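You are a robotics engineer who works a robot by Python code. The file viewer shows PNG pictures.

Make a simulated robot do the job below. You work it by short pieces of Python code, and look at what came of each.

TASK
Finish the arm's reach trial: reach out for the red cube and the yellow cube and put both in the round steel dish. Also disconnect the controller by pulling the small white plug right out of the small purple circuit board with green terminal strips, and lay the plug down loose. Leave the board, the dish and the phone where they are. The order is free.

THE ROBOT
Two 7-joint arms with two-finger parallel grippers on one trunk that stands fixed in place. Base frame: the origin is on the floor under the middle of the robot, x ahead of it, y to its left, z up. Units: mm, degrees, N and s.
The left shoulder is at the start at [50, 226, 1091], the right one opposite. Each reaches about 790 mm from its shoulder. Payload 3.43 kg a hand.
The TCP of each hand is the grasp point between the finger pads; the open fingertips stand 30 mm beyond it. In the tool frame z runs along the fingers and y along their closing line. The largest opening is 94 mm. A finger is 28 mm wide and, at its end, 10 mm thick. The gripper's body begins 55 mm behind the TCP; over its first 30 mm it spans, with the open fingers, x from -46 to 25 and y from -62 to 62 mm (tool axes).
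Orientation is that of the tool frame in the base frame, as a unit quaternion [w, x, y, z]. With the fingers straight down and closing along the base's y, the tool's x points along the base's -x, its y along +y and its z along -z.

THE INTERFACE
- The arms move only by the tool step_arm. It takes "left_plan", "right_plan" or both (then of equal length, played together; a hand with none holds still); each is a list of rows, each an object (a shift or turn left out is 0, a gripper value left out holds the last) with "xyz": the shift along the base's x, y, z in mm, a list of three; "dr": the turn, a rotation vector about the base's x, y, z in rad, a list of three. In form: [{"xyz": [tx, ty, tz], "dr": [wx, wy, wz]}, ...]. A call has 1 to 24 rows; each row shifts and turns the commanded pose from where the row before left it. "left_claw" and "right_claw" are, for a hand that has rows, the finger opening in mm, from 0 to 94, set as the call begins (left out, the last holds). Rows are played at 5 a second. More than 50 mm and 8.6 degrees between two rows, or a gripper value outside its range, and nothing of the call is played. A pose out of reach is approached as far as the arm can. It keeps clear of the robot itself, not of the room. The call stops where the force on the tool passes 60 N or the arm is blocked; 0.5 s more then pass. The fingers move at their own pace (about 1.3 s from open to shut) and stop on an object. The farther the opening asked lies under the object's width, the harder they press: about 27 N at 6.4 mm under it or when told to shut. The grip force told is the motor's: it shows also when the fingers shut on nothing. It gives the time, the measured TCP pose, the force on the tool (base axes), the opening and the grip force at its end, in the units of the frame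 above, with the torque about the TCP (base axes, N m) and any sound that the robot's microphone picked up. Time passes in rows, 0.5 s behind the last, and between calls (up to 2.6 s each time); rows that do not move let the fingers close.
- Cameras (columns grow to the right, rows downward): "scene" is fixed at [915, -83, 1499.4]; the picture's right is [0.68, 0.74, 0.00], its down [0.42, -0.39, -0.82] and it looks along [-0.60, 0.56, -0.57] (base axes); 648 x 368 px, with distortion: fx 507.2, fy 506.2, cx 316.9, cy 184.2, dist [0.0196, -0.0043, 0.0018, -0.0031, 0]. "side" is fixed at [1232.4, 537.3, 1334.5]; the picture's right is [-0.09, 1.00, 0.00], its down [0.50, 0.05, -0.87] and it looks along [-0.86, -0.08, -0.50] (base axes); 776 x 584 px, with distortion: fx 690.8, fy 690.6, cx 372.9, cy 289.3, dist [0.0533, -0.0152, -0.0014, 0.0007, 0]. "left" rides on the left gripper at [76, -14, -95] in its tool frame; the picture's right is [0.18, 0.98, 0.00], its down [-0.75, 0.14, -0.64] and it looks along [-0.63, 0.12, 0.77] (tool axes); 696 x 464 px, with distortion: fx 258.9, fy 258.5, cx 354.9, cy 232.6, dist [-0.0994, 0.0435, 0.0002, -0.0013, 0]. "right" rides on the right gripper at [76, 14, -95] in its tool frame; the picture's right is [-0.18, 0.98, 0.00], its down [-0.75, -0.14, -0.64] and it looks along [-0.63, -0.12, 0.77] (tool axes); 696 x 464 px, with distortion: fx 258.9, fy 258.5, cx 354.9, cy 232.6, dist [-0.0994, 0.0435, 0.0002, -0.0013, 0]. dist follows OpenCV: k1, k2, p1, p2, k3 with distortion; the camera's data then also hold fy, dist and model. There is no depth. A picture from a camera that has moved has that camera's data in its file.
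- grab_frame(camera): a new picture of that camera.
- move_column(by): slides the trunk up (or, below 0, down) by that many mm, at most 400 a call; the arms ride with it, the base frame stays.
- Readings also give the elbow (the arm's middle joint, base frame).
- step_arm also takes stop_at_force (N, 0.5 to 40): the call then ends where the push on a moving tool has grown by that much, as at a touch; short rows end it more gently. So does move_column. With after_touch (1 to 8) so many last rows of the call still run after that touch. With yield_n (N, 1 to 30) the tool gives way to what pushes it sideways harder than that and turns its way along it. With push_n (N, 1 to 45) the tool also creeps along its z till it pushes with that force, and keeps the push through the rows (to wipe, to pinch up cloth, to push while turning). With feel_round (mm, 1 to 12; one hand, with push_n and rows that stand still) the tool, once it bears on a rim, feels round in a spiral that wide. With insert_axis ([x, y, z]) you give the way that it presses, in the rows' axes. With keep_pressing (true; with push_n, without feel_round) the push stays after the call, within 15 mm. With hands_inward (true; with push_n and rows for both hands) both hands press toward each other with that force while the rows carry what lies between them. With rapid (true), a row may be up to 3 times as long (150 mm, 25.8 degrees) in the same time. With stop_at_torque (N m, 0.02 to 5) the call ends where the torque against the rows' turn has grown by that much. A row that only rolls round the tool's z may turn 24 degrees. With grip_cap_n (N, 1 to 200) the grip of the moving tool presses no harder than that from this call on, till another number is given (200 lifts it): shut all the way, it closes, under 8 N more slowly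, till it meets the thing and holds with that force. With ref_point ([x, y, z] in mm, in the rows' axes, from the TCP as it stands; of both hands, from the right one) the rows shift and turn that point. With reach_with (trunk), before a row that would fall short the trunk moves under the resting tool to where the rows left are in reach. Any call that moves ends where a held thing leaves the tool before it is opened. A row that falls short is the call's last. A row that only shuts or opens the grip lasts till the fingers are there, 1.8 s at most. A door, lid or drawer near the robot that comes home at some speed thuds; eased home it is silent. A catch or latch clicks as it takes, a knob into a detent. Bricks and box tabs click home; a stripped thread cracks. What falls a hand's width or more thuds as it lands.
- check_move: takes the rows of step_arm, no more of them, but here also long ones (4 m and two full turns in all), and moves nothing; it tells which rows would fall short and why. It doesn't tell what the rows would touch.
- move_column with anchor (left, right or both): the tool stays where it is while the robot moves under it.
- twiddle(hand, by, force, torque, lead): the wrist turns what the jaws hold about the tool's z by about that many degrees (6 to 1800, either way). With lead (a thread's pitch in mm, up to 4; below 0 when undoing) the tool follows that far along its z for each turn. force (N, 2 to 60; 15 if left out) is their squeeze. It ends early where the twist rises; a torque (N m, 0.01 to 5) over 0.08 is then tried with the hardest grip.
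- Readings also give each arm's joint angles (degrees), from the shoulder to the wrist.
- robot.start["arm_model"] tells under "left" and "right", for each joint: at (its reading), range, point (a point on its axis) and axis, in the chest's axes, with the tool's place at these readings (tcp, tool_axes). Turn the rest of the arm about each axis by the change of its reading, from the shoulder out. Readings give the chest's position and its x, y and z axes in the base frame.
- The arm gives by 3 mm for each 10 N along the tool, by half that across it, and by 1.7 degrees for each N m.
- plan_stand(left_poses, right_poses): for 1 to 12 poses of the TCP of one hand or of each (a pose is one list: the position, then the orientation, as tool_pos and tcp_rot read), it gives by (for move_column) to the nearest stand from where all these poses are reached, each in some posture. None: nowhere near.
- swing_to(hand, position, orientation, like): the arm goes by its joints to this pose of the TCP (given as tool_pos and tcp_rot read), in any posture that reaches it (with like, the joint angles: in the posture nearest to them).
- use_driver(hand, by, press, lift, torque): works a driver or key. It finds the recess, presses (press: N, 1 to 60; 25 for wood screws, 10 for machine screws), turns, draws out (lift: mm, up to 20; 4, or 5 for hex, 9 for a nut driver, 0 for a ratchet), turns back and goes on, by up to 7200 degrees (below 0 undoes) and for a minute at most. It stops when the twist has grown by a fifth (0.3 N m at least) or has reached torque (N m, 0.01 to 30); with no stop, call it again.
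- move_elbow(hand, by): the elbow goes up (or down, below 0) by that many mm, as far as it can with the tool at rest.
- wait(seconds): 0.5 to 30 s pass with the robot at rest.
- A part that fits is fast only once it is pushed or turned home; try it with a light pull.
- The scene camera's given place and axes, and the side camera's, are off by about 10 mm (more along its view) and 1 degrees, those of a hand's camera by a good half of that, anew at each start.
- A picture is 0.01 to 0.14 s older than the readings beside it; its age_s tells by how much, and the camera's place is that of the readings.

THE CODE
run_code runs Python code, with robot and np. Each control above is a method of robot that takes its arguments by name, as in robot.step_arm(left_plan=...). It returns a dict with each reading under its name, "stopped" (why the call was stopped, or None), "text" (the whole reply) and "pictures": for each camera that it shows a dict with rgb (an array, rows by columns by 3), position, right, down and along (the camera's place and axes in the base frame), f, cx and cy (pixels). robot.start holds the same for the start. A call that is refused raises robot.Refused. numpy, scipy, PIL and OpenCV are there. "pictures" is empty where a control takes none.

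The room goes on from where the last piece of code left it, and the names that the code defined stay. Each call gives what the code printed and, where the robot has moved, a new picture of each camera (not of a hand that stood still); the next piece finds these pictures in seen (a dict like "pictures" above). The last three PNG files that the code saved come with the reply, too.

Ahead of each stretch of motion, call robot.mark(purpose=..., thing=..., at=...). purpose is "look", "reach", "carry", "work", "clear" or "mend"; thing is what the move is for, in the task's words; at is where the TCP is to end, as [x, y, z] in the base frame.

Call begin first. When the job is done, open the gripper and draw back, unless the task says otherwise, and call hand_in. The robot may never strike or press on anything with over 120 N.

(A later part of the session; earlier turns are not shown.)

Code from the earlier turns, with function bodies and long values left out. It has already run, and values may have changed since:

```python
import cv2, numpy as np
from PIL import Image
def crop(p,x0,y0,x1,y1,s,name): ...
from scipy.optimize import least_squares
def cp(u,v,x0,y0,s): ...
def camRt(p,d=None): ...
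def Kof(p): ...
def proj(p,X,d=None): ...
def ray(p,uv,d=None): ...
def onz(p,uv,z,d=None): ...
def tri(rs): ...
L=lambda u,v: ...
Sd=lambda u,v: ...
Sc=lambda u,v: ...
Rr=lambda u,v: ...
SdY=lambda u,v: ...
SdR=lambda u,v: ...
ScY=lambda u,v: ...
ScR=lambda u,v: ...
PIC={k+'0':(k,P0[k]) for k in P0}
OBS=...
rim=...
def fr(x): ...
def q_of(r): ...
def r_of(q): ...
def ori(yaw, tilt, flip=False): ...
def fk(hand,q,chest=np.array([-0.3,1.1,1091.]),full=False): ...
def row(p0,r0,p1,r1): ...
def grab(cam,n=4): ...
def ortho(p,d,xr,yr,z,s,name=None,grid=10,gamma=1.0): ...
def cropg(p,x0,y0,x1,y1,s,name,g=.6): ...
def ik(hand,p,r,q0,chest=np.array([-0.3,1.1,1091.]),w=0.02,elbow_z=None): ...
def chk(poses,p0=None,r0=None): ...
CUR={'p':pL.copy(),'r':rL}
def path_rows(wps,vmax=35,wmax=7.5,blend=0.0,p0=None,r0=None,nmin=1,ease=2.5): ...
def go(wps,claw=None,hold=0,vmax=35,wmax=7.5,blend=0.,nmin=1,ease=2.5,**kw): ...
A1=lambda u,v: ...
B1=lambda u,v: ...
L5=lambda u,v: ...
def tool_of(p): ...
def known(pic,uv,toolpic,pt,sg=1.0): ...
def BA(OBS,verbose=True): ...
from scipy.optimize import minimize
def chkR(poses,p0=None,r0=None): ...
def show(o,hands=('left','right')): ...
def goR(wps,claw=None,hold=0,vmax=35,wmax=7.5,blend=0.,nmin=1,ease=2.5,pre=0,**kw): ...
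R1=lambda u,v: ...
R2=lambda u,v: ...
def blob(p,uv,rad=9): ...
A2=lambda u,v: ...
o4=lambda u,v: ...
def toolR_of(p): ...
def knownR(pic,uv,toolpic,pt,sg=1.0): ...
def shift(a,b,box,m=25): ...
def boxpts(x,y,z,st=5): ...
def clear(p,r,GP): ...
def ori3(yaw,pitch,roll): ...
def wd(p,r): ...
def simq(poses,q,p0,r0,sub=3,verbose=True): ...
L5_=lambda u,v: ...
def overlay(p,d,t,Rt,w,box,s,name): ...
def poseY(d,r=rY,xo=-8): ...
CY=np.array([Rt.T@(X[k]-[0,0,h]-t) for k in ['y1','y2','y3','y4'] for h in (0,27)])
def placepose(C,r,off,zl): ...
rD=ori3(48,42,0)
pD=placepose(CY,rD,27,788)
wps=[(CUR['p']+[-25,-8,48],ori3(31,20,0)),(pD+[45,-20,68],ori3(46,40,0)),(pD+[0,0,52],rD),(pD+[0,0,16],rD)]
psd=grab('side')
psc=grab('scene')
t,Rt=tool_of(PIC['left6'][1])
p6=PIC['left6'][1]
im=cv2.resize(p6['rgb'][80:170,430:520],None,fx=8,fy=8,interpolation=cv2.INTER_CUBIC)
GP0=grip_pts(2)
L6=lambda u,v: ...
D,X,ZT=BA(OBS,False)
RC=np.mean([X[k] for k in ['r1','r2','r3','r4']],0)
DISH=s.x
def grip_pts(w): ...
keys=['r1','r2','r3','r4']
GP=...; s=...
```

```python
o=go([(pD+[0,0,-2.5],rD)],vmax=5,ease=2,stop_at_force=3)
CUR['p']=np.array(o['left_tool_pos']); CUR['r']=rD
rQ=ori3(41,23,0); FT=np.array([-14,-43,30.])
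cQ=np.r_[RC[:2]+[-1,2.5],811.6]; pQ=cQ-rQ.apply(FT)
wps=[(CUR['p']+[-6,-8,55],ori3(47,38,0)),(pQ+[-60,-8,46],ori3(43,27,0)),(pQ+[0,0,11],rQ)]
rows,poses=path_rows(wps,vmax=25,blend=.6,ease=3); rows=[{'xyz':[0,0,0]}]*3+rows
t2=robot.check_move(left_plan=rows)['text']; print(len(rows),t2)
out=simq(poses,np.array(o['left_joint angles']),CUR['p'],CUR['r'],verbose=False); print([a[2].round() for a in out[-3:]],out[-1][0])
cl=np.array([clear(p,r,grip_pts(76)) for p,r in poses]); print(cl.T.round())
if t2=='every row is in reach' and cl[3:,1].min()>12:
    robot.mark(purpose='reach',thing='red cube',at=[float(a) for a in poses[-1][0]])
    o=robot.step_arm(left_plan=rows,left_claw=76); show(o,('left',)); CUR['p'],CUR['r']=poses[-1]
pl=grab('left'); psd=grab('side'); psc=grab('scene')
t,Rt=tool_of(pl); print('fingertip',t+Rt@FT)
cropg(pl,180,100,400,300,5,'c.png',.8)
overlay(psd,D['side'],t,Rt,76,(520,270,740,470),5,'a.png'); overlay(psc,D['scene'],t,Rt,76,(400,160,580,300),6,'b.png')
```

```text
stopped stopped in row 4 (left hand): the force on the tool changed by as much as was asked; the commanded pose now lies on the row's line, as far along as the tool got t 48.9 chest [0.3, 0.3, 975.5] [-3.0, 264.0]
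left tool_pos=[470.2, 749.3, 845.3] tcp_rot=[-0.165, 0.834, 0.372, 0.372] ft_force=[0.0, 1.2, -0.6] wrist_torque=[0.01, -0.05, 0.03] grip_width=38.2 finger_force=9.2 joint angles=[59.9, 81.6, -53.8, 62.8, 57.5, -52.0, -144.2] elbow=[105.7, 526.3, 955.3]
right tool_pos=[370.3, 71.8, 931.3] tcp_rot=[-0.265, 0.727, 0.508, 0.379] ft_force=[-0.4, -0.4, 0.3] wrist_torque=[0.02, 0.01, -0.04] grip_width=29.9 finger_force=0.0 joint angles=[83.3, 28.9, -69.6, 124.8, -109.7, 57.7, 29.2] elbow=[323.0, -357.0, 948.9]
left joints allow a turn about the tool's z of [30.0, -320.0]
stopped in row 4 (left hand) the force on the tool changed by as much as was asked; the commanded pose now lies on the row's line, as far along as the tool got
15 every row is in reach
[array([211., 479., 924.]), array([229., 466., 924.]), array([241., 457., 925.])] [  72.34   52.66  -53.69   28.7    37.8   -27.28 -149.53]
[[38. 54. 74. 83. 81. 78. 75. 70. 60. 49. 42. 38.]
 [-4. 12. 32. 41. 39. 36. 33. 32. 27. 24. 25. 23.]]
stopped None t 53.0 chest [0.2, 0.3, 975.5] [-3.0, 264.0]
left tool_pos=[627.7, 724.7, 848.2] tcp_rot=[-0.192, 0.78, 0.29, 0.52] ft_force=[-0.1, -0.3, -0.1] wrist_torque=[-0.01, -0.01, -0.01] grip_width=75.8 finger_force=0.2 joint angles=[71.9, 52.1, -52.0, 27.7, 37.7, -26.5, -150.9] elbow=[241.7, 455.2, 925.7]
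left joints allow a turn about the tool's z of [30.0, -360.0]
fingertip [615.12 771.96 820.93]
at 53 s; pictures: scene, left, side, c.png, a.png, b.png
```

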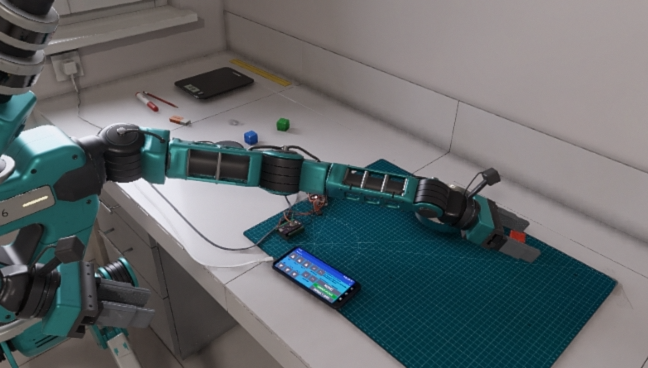

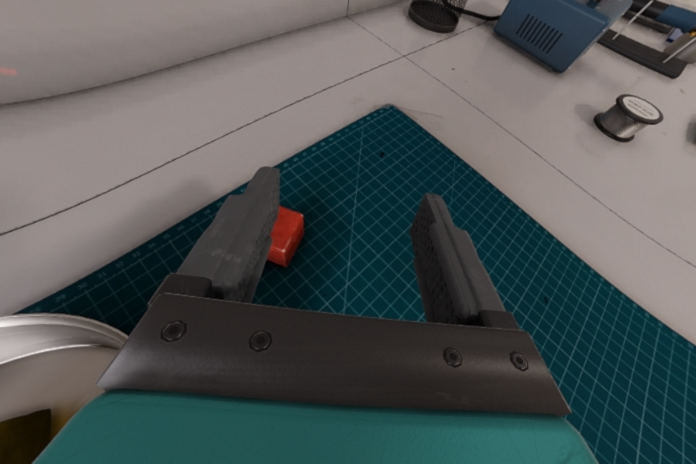

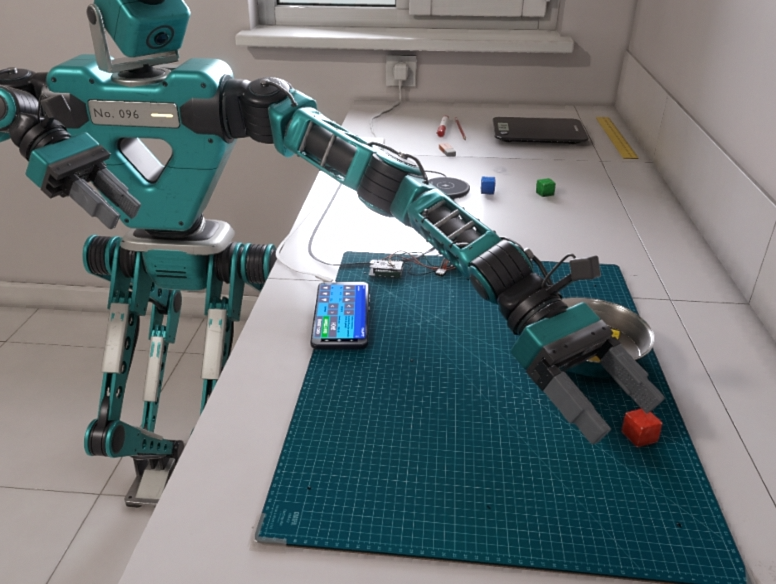

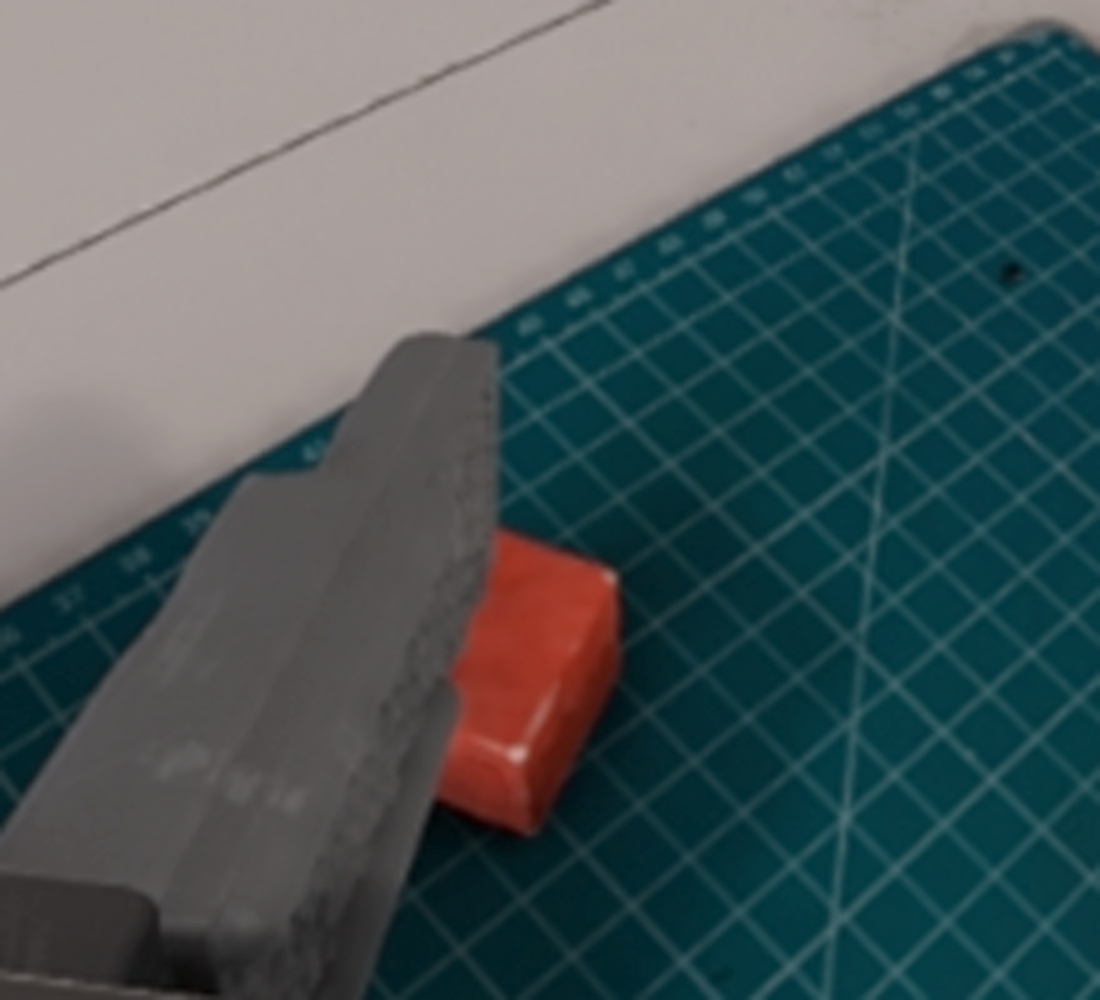

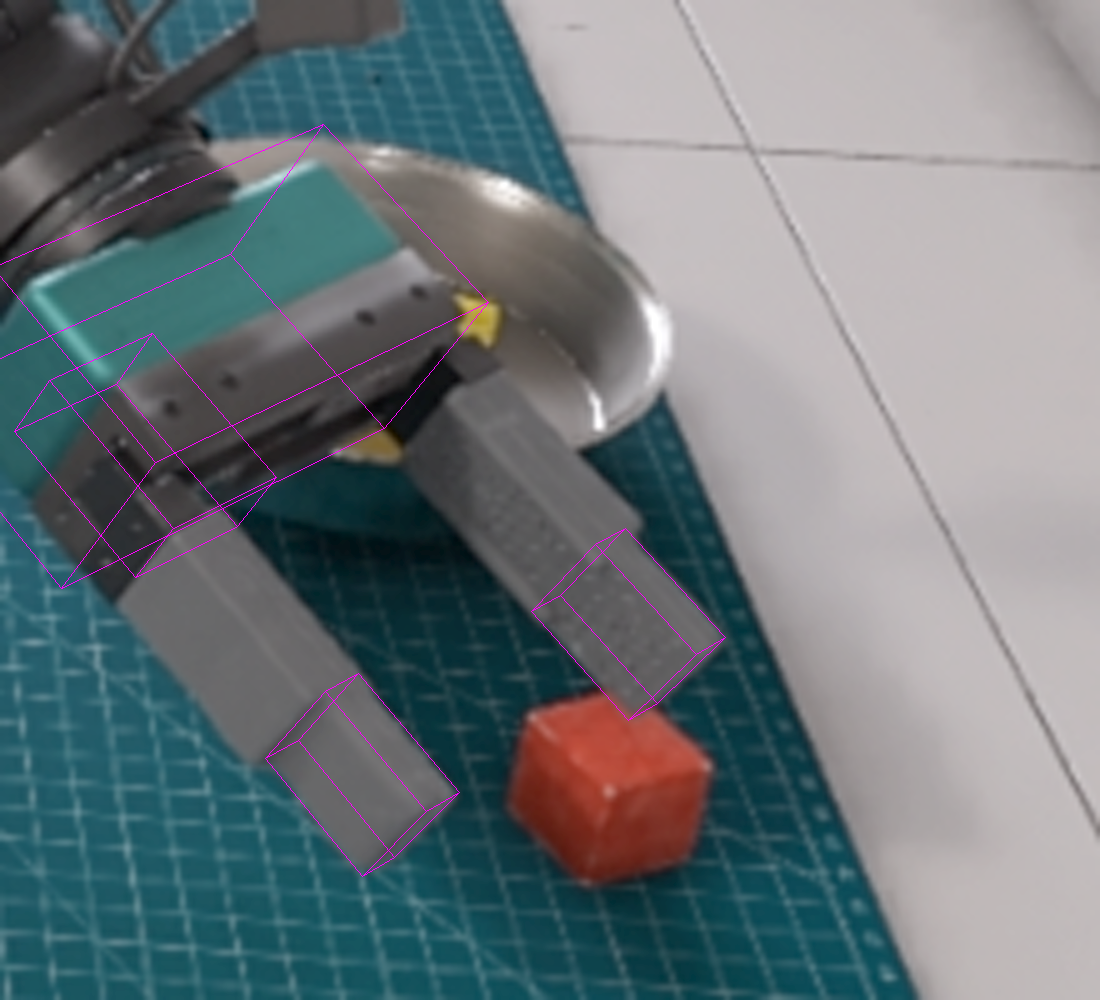

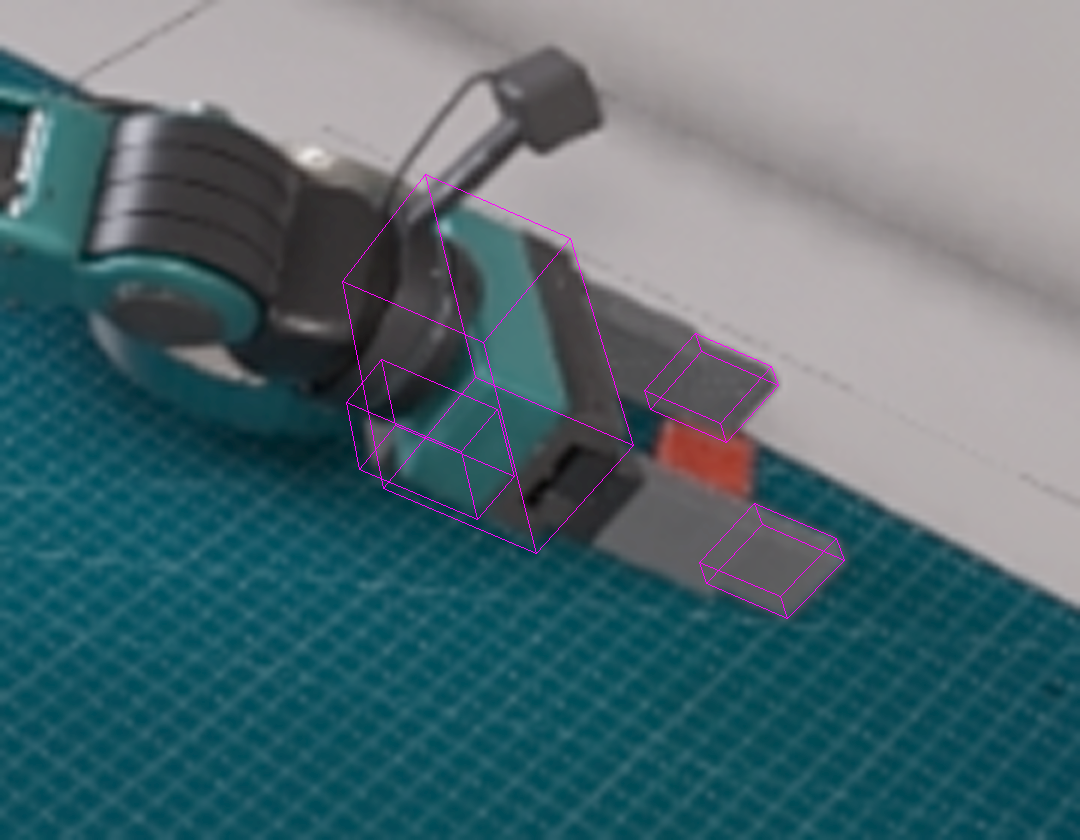

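```python
for k,uv in [('r4',(612,574)),('r1',(516,754))]: print(k,onz(pl,cp(*uv,180,100,5),811.6,D['left']),X[k])
endp=CUR['p']+[6,-78,-10]
robot.mark(purpose='work',thing='red cube',at=[float(a) for a in endp])
o=robot.step_arm(left_plan=[{'xyz':[-.3,0,-2.5]},{'xyz':[-.5,0,-3.5]},{'xyz':[-.3,0,-2]}]); show(o,('left',))
plQ=grab('left',1)
try:
    o=robot.step_arm(left_plan=[{'xyz':[0,0,0]}]*3,push_n=5,insert_axis=[0,0,-1]); show(o,('left',))
except robot.Refused as e: print('refused',e)
pl=grab('left',2); cropg(pl,180,100,400,300,4,'c.png',.8)
```

```text
r4 [630.99 764.47 811.6 ] [632.25 762.38 811.37]
r1 [607.25 753.26 811.6 ] [608.63 751.61 812.01]
stopped None t 53.9 chest [0.3, 0.4, 975.5] [-3.0, 264.0]
left tool_pos=[624.3, 725.3, 838.8] tcp_rot=[-0.192, 0.78, 0.291, 0.519] ft_force=[-0.3, -0.2, 0.1] wrist_torque=[-0.01, -0.01, 0.0] grip_width=75.8 finger_force=0.1 joint angles=[70.7, 52.3, -52.0, 28.1, 37.2, -25.8, -149.7] elbow=[241.0, 454.2, 921.0]
left joints allow a turn about the tool's z of [30.0, -360.0]
stopped None t 54.8 chest [0.0, -0.1, 975.6] [-3.0, 264.0]
left tool_pos=[623.7, 725.6, 838.4] tcp_rot=[-0.194, 0.78, 0.289, 0.521] ft_force=[-0.4, 0.5, 4.3] wrist_torque=[0.23, 0.06, 0.01] grip_width=75.8 finger_force=0.1 joint angles=[70.5, 52.1, -52.0, 27.7, 36.7, -25.2, -149.4] elbow=[241.3, 457.8, 921.6]
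left_mean force [0.07, 0.16, 2.98]
right_mean force [-0.38, 0.04, -0.03]
left joints allow a turn about the tool's z of [30.0, -360.0]
at 55 s; pictures: scene, left, side, c.png
```

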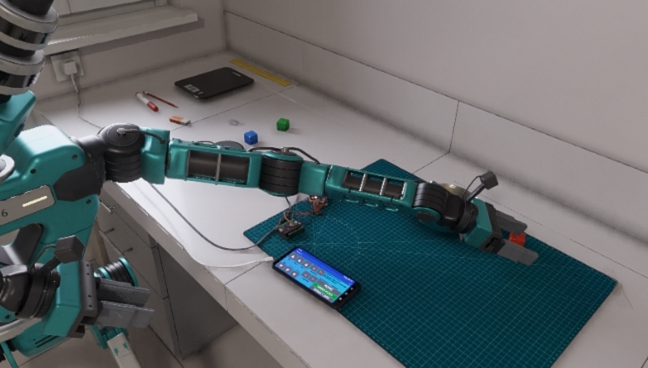

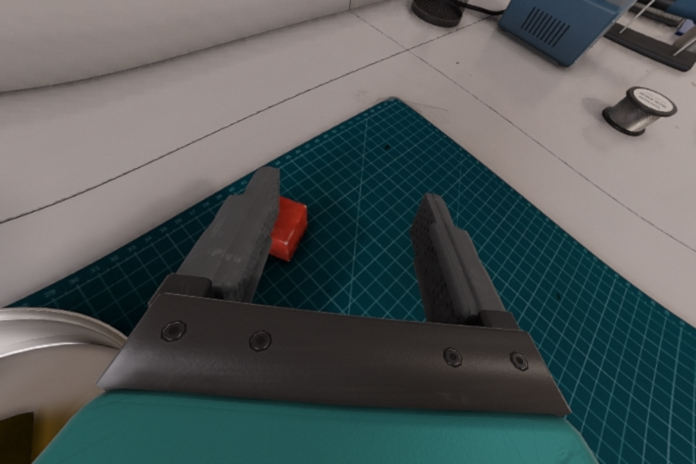

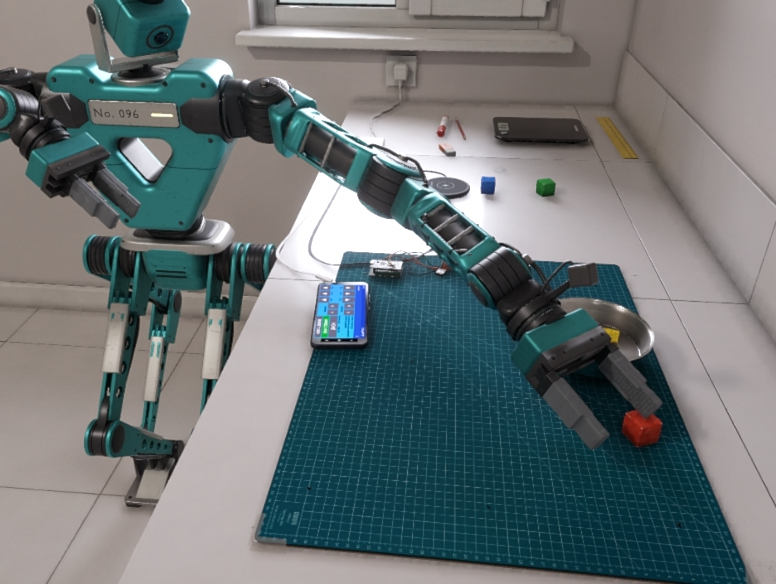

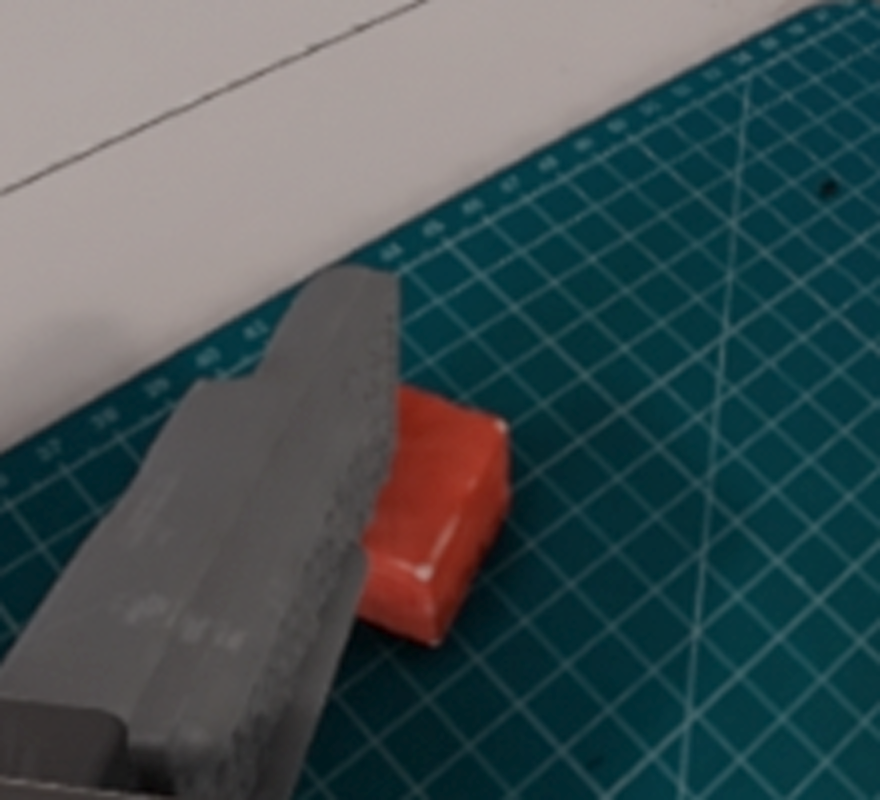

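```python
def redc(p):
    a=p['rgb'].astype(int); m=(a[...,0]>70)&(a[...,0]>2.0*a[...,1])&(a[...,0]>2.0*a[...,2]); m[:120]=0; m[:,:180]=0; m[:,520:]=0
    v,u=np.nonzero(m); return np.array([u.mean(),v.mean(),m.sum()]) if m.sum() else np.zeros(3)
c0=redc(pl)
dv=np.array([0.09,-1,0])
o=robot.step_arm(left_plan=[{'xyz':[float(b) for b in a*dv]} for a in [2,4,6,6,4]],push_n=5,insert_axis=[0,0,-1]); show(o,('left',))
pl=grab('left',1); c1=redc(pl); print(c0,c1); cropg(pl,180,100,400,300,4,'a.png',.8)
if np.linalg.norm((c1-c0)[:2])<6 and c1[2]>.7*c0[2]:
    o=robot.step_arm(left_plan=[{'xyz':[float(b) for b in a*dv]} for a in [3,6,8,8,8,8,8,6,3]],push_n=5,insert_axis=[0,0,-1]); show(o,('left',))
pl=grab('left'); print(redc(pl)); psd=grab('side'); psc=grab('scene')
cropg(pl,180,100,400,300,4,'b.png',.8); cropg(psd,540,370,680,470,8,'c.png',.8)
```

```text
stopped None t 56.3 chest [0.0, -0.1, 975.6] [-3.0, 264.0]
left tool_pos=[627.3, 701.1, 837.3] tcp_rot=[-0.194, 0.78, 0.286, 0.522] ft_force=[1.9, 1.0, 5.2] wrist_torque=[0.26, 0.02, -0.08] grip_width=75.7 finger_force=0.0 joint angles=[66.2, 55.3, -51.7, 39.2, 28.8, -30.3, -137.8] elbow=[225.9, 465.4, 912.0]
left joints allow a turn about the tool's z of [40.0, -360.0]
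[ 287.59  226.95 1513.  ] [251.57 186.94 512.  ]
[251.15 186.69 512.  ]
at 56 s; pictures: scene, left, side, a.png, b.png, c.png
```

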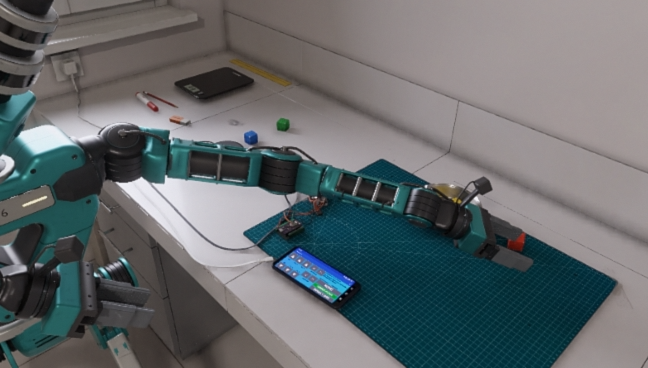

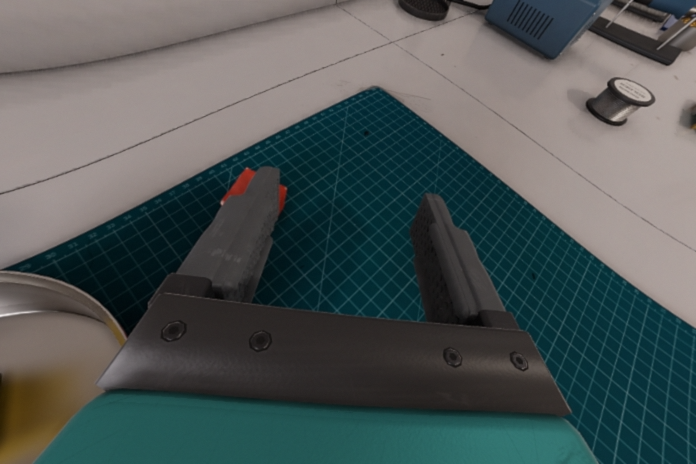

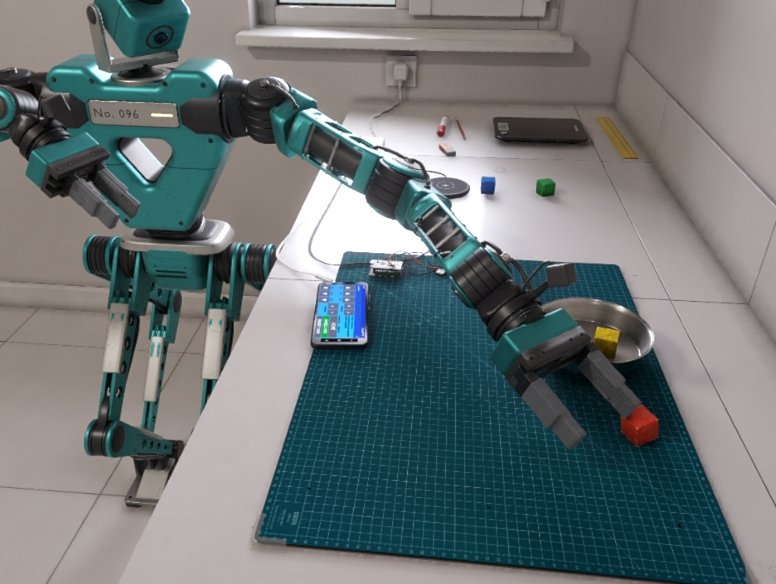

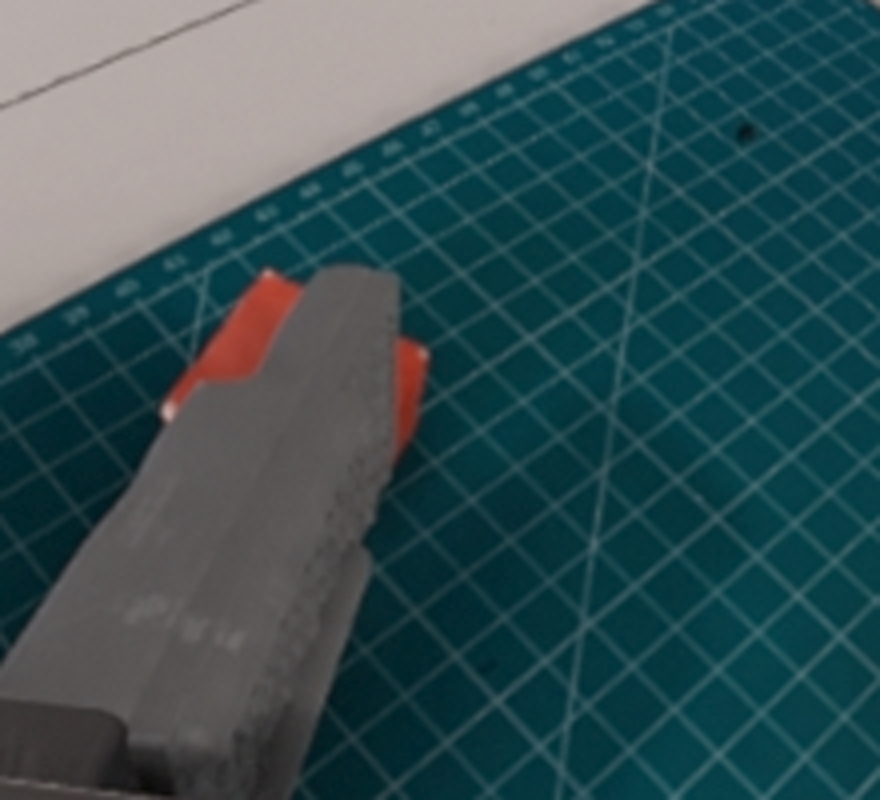

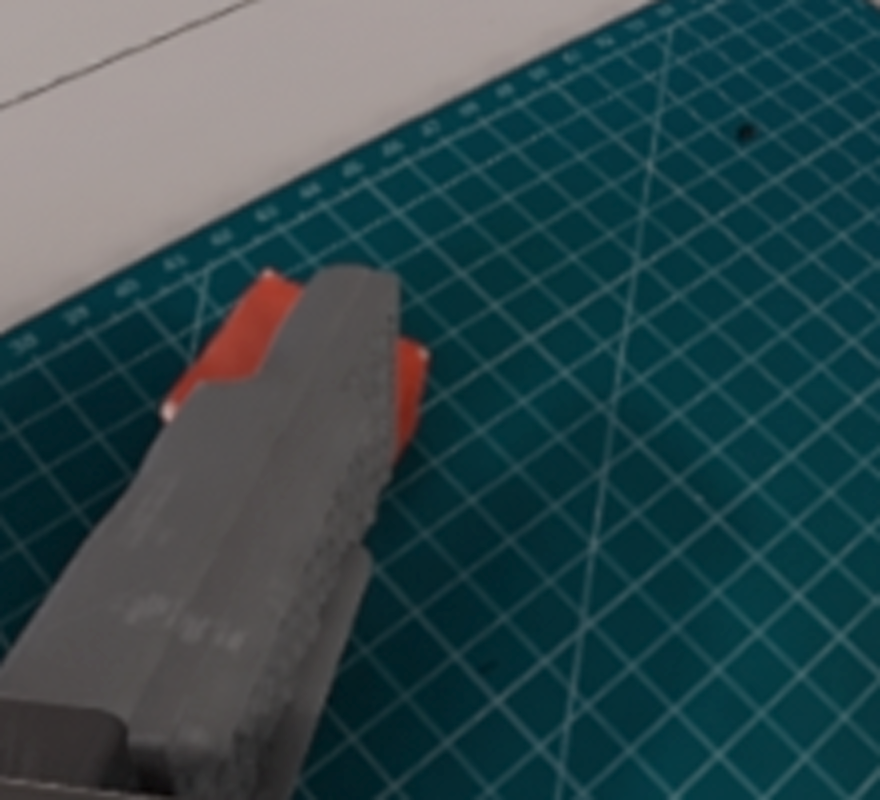

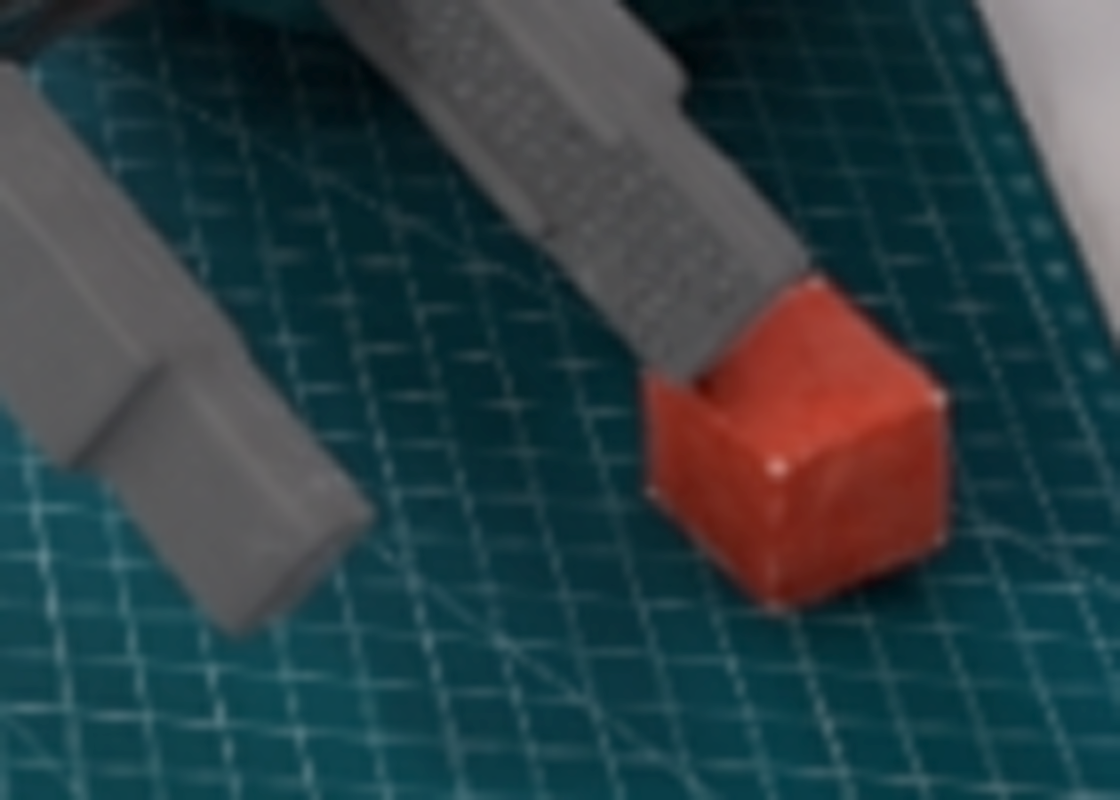

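```python
sh=np.array([50.1,225.7,975.5])
CT=np.array([[X[k][0]-.6,X[k][1]+.9,811.6] for k in keys])
def optred(CT,w,ov,cl=4.5,lim=598.3,rl=3,marg=4):
    GP=grip_pts(w); cc=CT.mean(0)
    def un(x): return x[:3],ori3(*x[3:])
    def loc(x,Q): p,r=un(x); return r.inv().apply(Q-p)
    def con(x):
        p,r=un(x); a,b=clear(p,r,GP); l=loc(x,CT)
        return np.array([a-4,b-cl,lim-wd(p,r),w/2-marg-np.abs(l[:,1]).max(),l[1,0]+14-ov,rl-abs(x[5])])
    best=None
    for dy,pt in [(0,24),(6,20),(10,17),(-4,28)]:
        r_=ori3(44+dy,pt,0); x0=np.r_[cc-r_.apply([-4,-(w/2-23),24]),44+dy,pt,0.5]
        s=minimize(lambda x:loc(x,cc)[2]+.02*x[5]**2,x0,constraints=[{'type':'ineq','fun':con}],method='COBYLA',options={'maxiter':1000,'rhobeg':3})
        if con(s.x).min()>-.2 and (best is None or s.fun<best.fun): best=s
    print(w,ov,best.x,'top centre',loc(best.x,cc),'r2',loc(best.x,CT)[1],'r4',loc(best.x,CT)[3],con(best.x))
    return best.x
SOL={}
for w in [48,70,94]:
    for ov in [5,8]: SOL[w,ov]=optred(CT,w,ov)
```

```text
48 5 [602.9  752.94 827.09  49.9   26.26   3.  ] top centre [-5.13 -2.23 24.86] r2 [ -9.   -19.96  18.91] r4 [-1.39 15.42 30.55] [11.48 -0.   -0.    0.04  0.   -0.  ]
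48 8 [601.45 751.36 825.46  50.01  27.88   3.  ] top centre [-1.98 -2.26 26.13] r2 [ -6.  -20.   20.3] r4 [ 1.9  15.39 31.71] [ 9.3 -0.  -0.   0.  -0.   0. ]
70 5 [609.59 745.79 825.85  44.31  27.22   3.  ] top centre [ -4.29 -14.02  24.25] r2 [ -9.   -30.98  16.83] r4 [ 0.29  2.88 31.41] [ 9.4   0.   -0.    0.02  0.    0.  ]
70 8 [607.91 744.38 824.25  44.35  28.84   2.9 ] top centre [ -1.12 -14.01  25.5 ] r2 [ -6.   -30.98  18.2 ] r4 [ 3.62  2.89 32.54] [ 7.34  0.   -0.    0.02  0.    0.1 ]
94 5 [617.33 737.59 823.55  40.2   26.83   3.  ] top centre [ -3.83 -26.71  21.68] r2 [ -9.   -43.    13.15] r4 [  1.21 -10.46  29.95] [ 6.67  0.   -0.   -0.   -0.    0.  ]
94 8 [616.99 736.38 822.65  44.58  27.56   2.99] top centre [ -1.28 -26.    24.03] r2 [ -6.   -43.    16.71] r4 [ 3.3  -9.06 31.11] [ 5.54  0.   -0.   -0.    0.    0.01]
at 56 s; pictures: none, as the robot has not moved
```

```python
x=optred(CT,60,6.5,marg=4.5); pF,rF=x[:3],ori3(*x[3:])
CUR['p']=np.array(o['left_tool_pos'])-[0,0,.7]; CUR['r']=rQ
hovF=pF+[-1.5,-1.5,20]; print(wd(hovF,rF))
wps=[(CUR['p']+[0,3,13],rQ),(hovF,rF)]
rows,poses=path_rows(wps,vmax=12,blend=.4,ease=2.5)
t2=robot.check_move(left_plan=rows+[row(hovF,rF,pF,rF)])['text']; print(len(rows),t2)
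print(np.array([clear(p,r,grip_pts(70)) for p,r in poses]).T.round())
if t2=='every row is in reach':
    robot.mark(purpose='mend',thing='red cube',at=[float(a) for a in pF])
    o=go(wps,vmax=12,blend=.4,ease=2.5,claw=62)
pl=grab('left'); psd=grab('side'); psc=grab('scene')
t,Rt=tool_of(pl); print(t,hovF)
cropg(pl,220,120,440,320,5,'c.png',.8)
overlay(psd,D['side'],t,Rt,62,(520,270,740,470),5,'a.png'); overlay(psc,D['scene'],t,Rt,62,(400,160,580,300),6,'b.png')
```

```text
60 6.5 [605.58 748.77 825.69  47.11  27.6    3.  ] top centre [-3.11 -8.11 25.28] r2 [ -7.5  -25.48  18.63] r4 [ 1.14  9.18 31.67] [ 9.35 -0.   -0.    0.02  0.   -0.  ]
594.4530142662946
7 every row is in reach
[[32. 39. 39. 37. 35. 34. 33.]
 [24. 27. 25. 24. 20. 15. 12.]]
stopped None t 58.1 chest [0.3, 0.3, 975.5] [-3.0, 264.0]
left tool_pos=[602.2, 748.4, 843.3] tcp_rot=[-0.218, 0.792, 0.321, 0.471] ft_force=[-0.2, -0.2, -1.3] wrist_torque=[0.01, 0.03, -0.01] grip_width=62.4 finger_force=0.2 joint angles=[74.7, 51.7, -51.9, 23.2, 37.0, -31.9, -153.8] elbow=[244.0, 455.0, 933.6]
right tool_pos=[370.3, 71.9, 931.5] tcp_rot=[-0.266, 0.727, 0.508, 0.378] ft_force=[-0.4, -0.1, 0.3] wrist_torque=[0.0, -0.02, 0.02] grip_width=29.9 finger_force=0.1 joint angles=[83.3, 28.9, -69.6, 124.8, -109.7, 57.8, 29.2] elbow=[323.0, -357.0, 948.9]
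left joints allow a turn about the tool's z of [20.0, -350.0]
[601.49 748.6  841.19] [604.08 747.27 845.69]
at 58 s; pictures: scene, left, side, c.png, a.png, b.png
```

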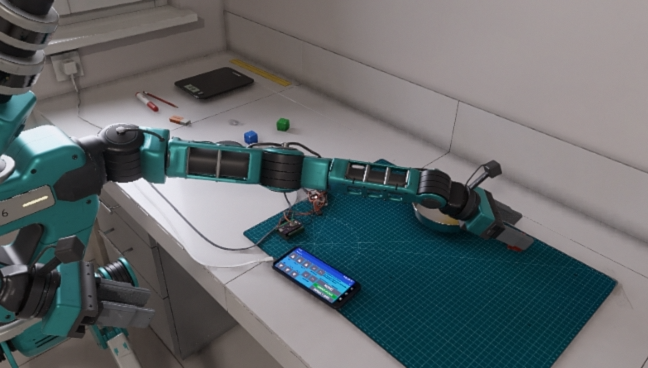

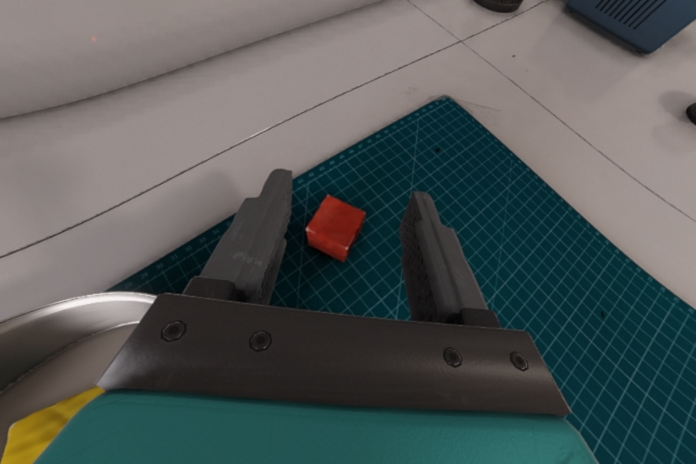

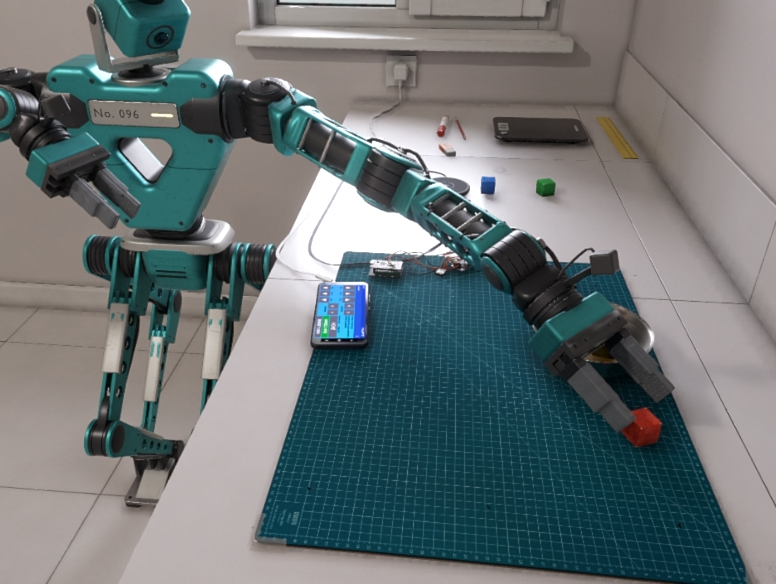

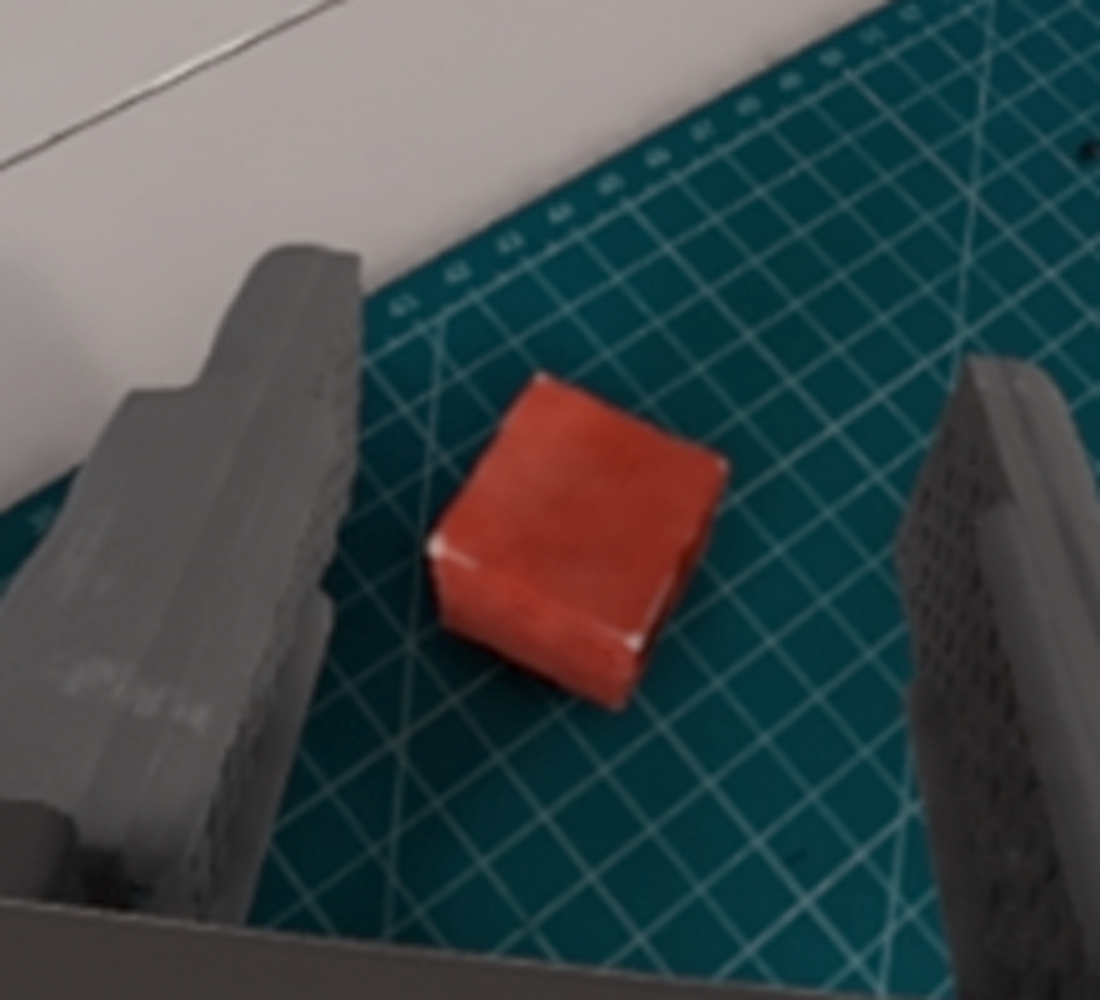

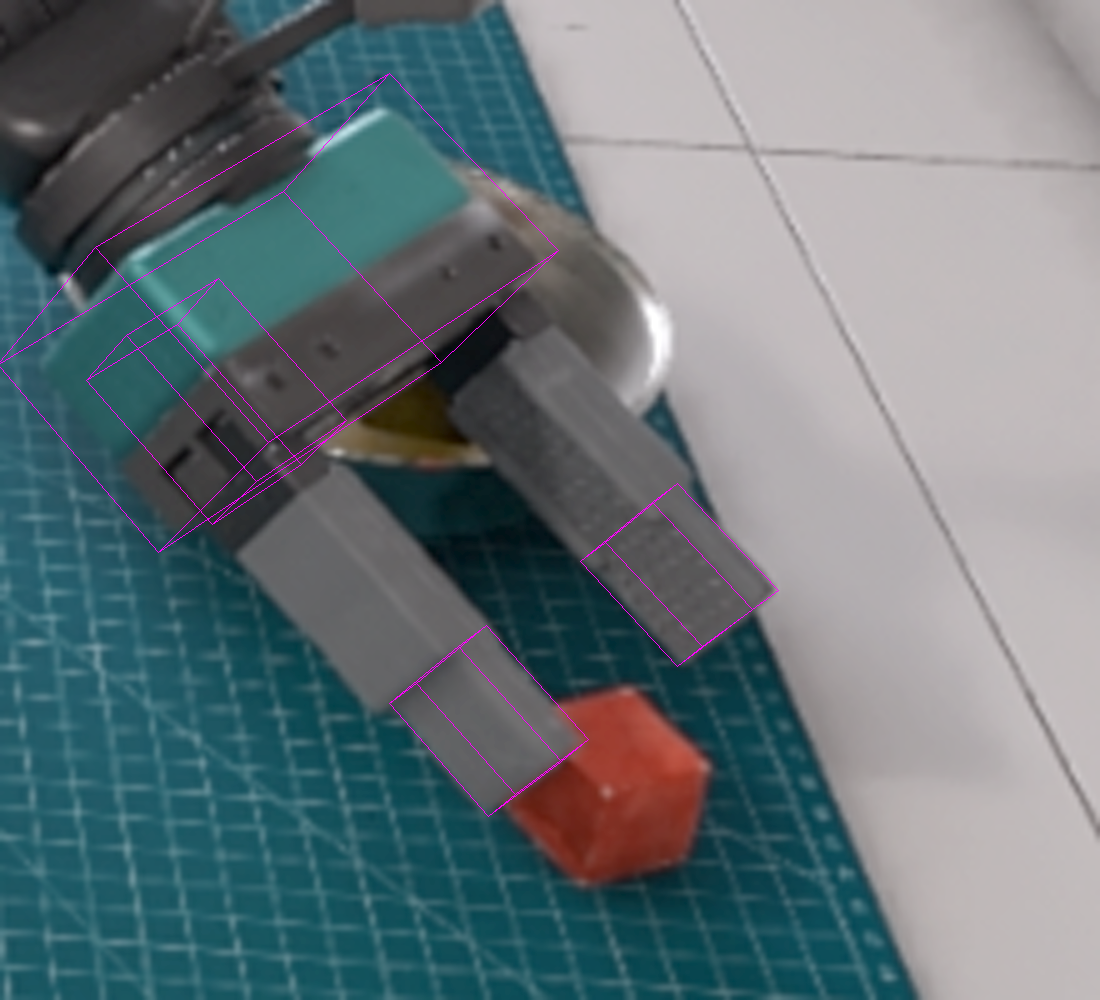

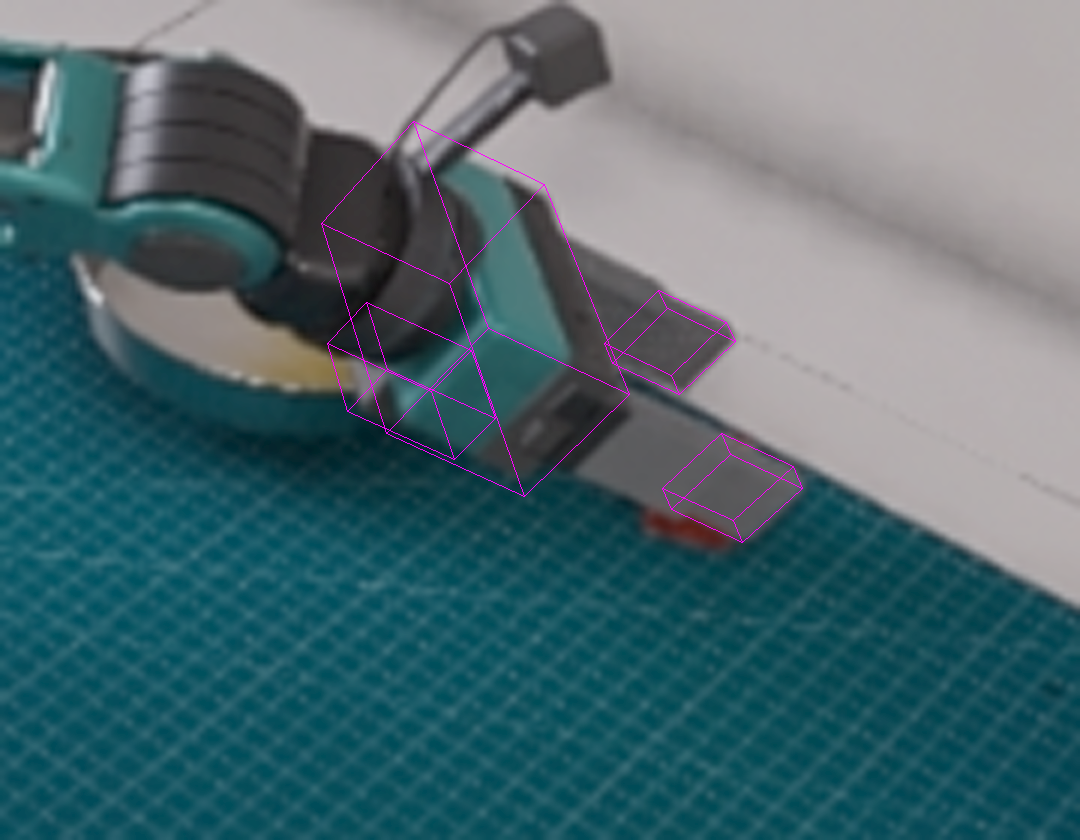

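```python
def fitcube(p,uvs,a=27.0):
    def corners(x):
        c,s_=np.cos(np.radians(x[3])),np.sin(np.radians(x[3])); h=a/2
        L_={'r1':(-h,-h,0),'r2':(-h,h,0),'r3':(h,h,0),'r4':(h,-h,0),'r1b':(-h,-h,-a),'r2b':(-h,h,-a)}
        return {k:np.array([x[0]+c*v[0]-s_*v[1],x[1]+s_*v[0]+c*v[1],x[2]+v[2]]) for k,v in L_.items()}
    s=least_squares(lambda x:np.r_[np.concatenate([proj(p,corners(x)[k],D['left'])[0]-uv for k,uv in uvs.items()])/.4,(x[2]-811.4)/1.0],[613,769,811,22])
    print('cube',s.x,np.abs(s.fun).max()); C=corners(s.x); return np.array([C[k] for k in keys])
CT=fitcube(pl,{k:cp(*uv,220,120,5) for k,uv in {'r1':(636,643),'r2':(430,548),'r3':(541,372),'r4':(729,462),'r1b':(621,711),'r2b':(441,623)}.items()})
for uv in [(0,324),(60,300),(110,292),(150,294)]:
    q=onz(pl,np.array(uv,float),DISH[2],D['left']); print('rim r',np.hypot(*(q[:2]-DISH[:2])))
print(fk('left',o['left_joint angles'],np.array(o['chest position']))[0])
CUR['p']=np.array([602.0,748.5,842.4])
x=optred(CT,62,6.5,marg=5,lim=598.6); pF,rF=x[:3],ori3(*x[3:])
rows,poses=path_rows([(pF,rF)],vmax=4,ease=2); t2=robot.check_move(left_plan=rows)['text']; print(len(rows),t2,pF-CUR['p'])
if t2=='every row is in reach' and np.linalg.norm((pF-CUR['p'])[:2])<8:
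    robot.mark(purpose='reach',thing='red cube',at=[float(a) for a in pF])
    o=go([(pF,rF)],vmax=4,ease=2,stop_at_force=6)
pl=grab('left'); psd=grab('side'); psc=grab('scene')
t,Rt=tool_of(pl); print(t,pF,(CT-t)@Rt)
cropg(pl,220,120,440,320,5,'c.png',.8)
overlay(psd,D['side'],t,Rt,62,(520,270,740,470),5,'a.png'); overlay(psc,D['scene'],t,Rt,62,(400,160,580,300),6,'b.png')
```

```text
cube [612.85 769.99 810.76  25.28] 2.011201978747721
rim r 74.77978344484433
rim r 76.18083125522358
rim r 75.63792479184113
rim r 75.39624068077583
[602.59 748.45 843.8 ]
62 6.5 [604.95 748.58 825.06  47.35  28.22   3.  ] top centre [-3.07 -8.54 25.36] r2 [ -7.5  -25.92  18.81] r4 [ 1.36  8.84 31.91] [ 8.46 -0.   -0.    0.08  0.    0.  ]
6 every row is in reach [  2.95   0.08 -17.34]
stopped None t 60.1 chest [-0.7, 1.0, 976.5] [-3.0, 264.0]
left tool_pos=[605.5, 747.9, 824.5] tcp_rot=[-0.219, 0.793, 0.324, 0.466] ft_force=[1.2, -0.3, 0.0] wrist_torque=[0.02, 0.01, 0.0] grip_width=62.4 finger_force=0.1 joint angles=[76.7, 45.0, -38.6, 10.0, 29.2, -26.8, -162.4] elbow=[271.0, 433.0, 941.4]
right tool_pos=[369.5, 70.9, 930.2] tcp_rot=[-0.266, 0.727, 0.508, 0.378] ft_force=[0.5, 0.5, 1.2] wrist_torque=[0.0, 0.04, 0.0] grip_width=29.9 finger_force=0.1 joint angles=[83.1, 28.9, -69.7, 124.8, -110.0, 57.6, 29.2] elbow=[323.4, -357.6, 951.3]
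left joints allow a turn about the tool's z of [10.0, 0.0]
[603.52 748.22 823.87] [604.95 748.58 825.06] [[ -9.33   0.05  10.38]
 [ -5.81 -25.15  19.4 ]
 [  6.48 -15.55  41.43]
 [  2.96   9.65  32.42]]
at 60 s; pictures: scene, left, side, c.png, a.png, b.png
```

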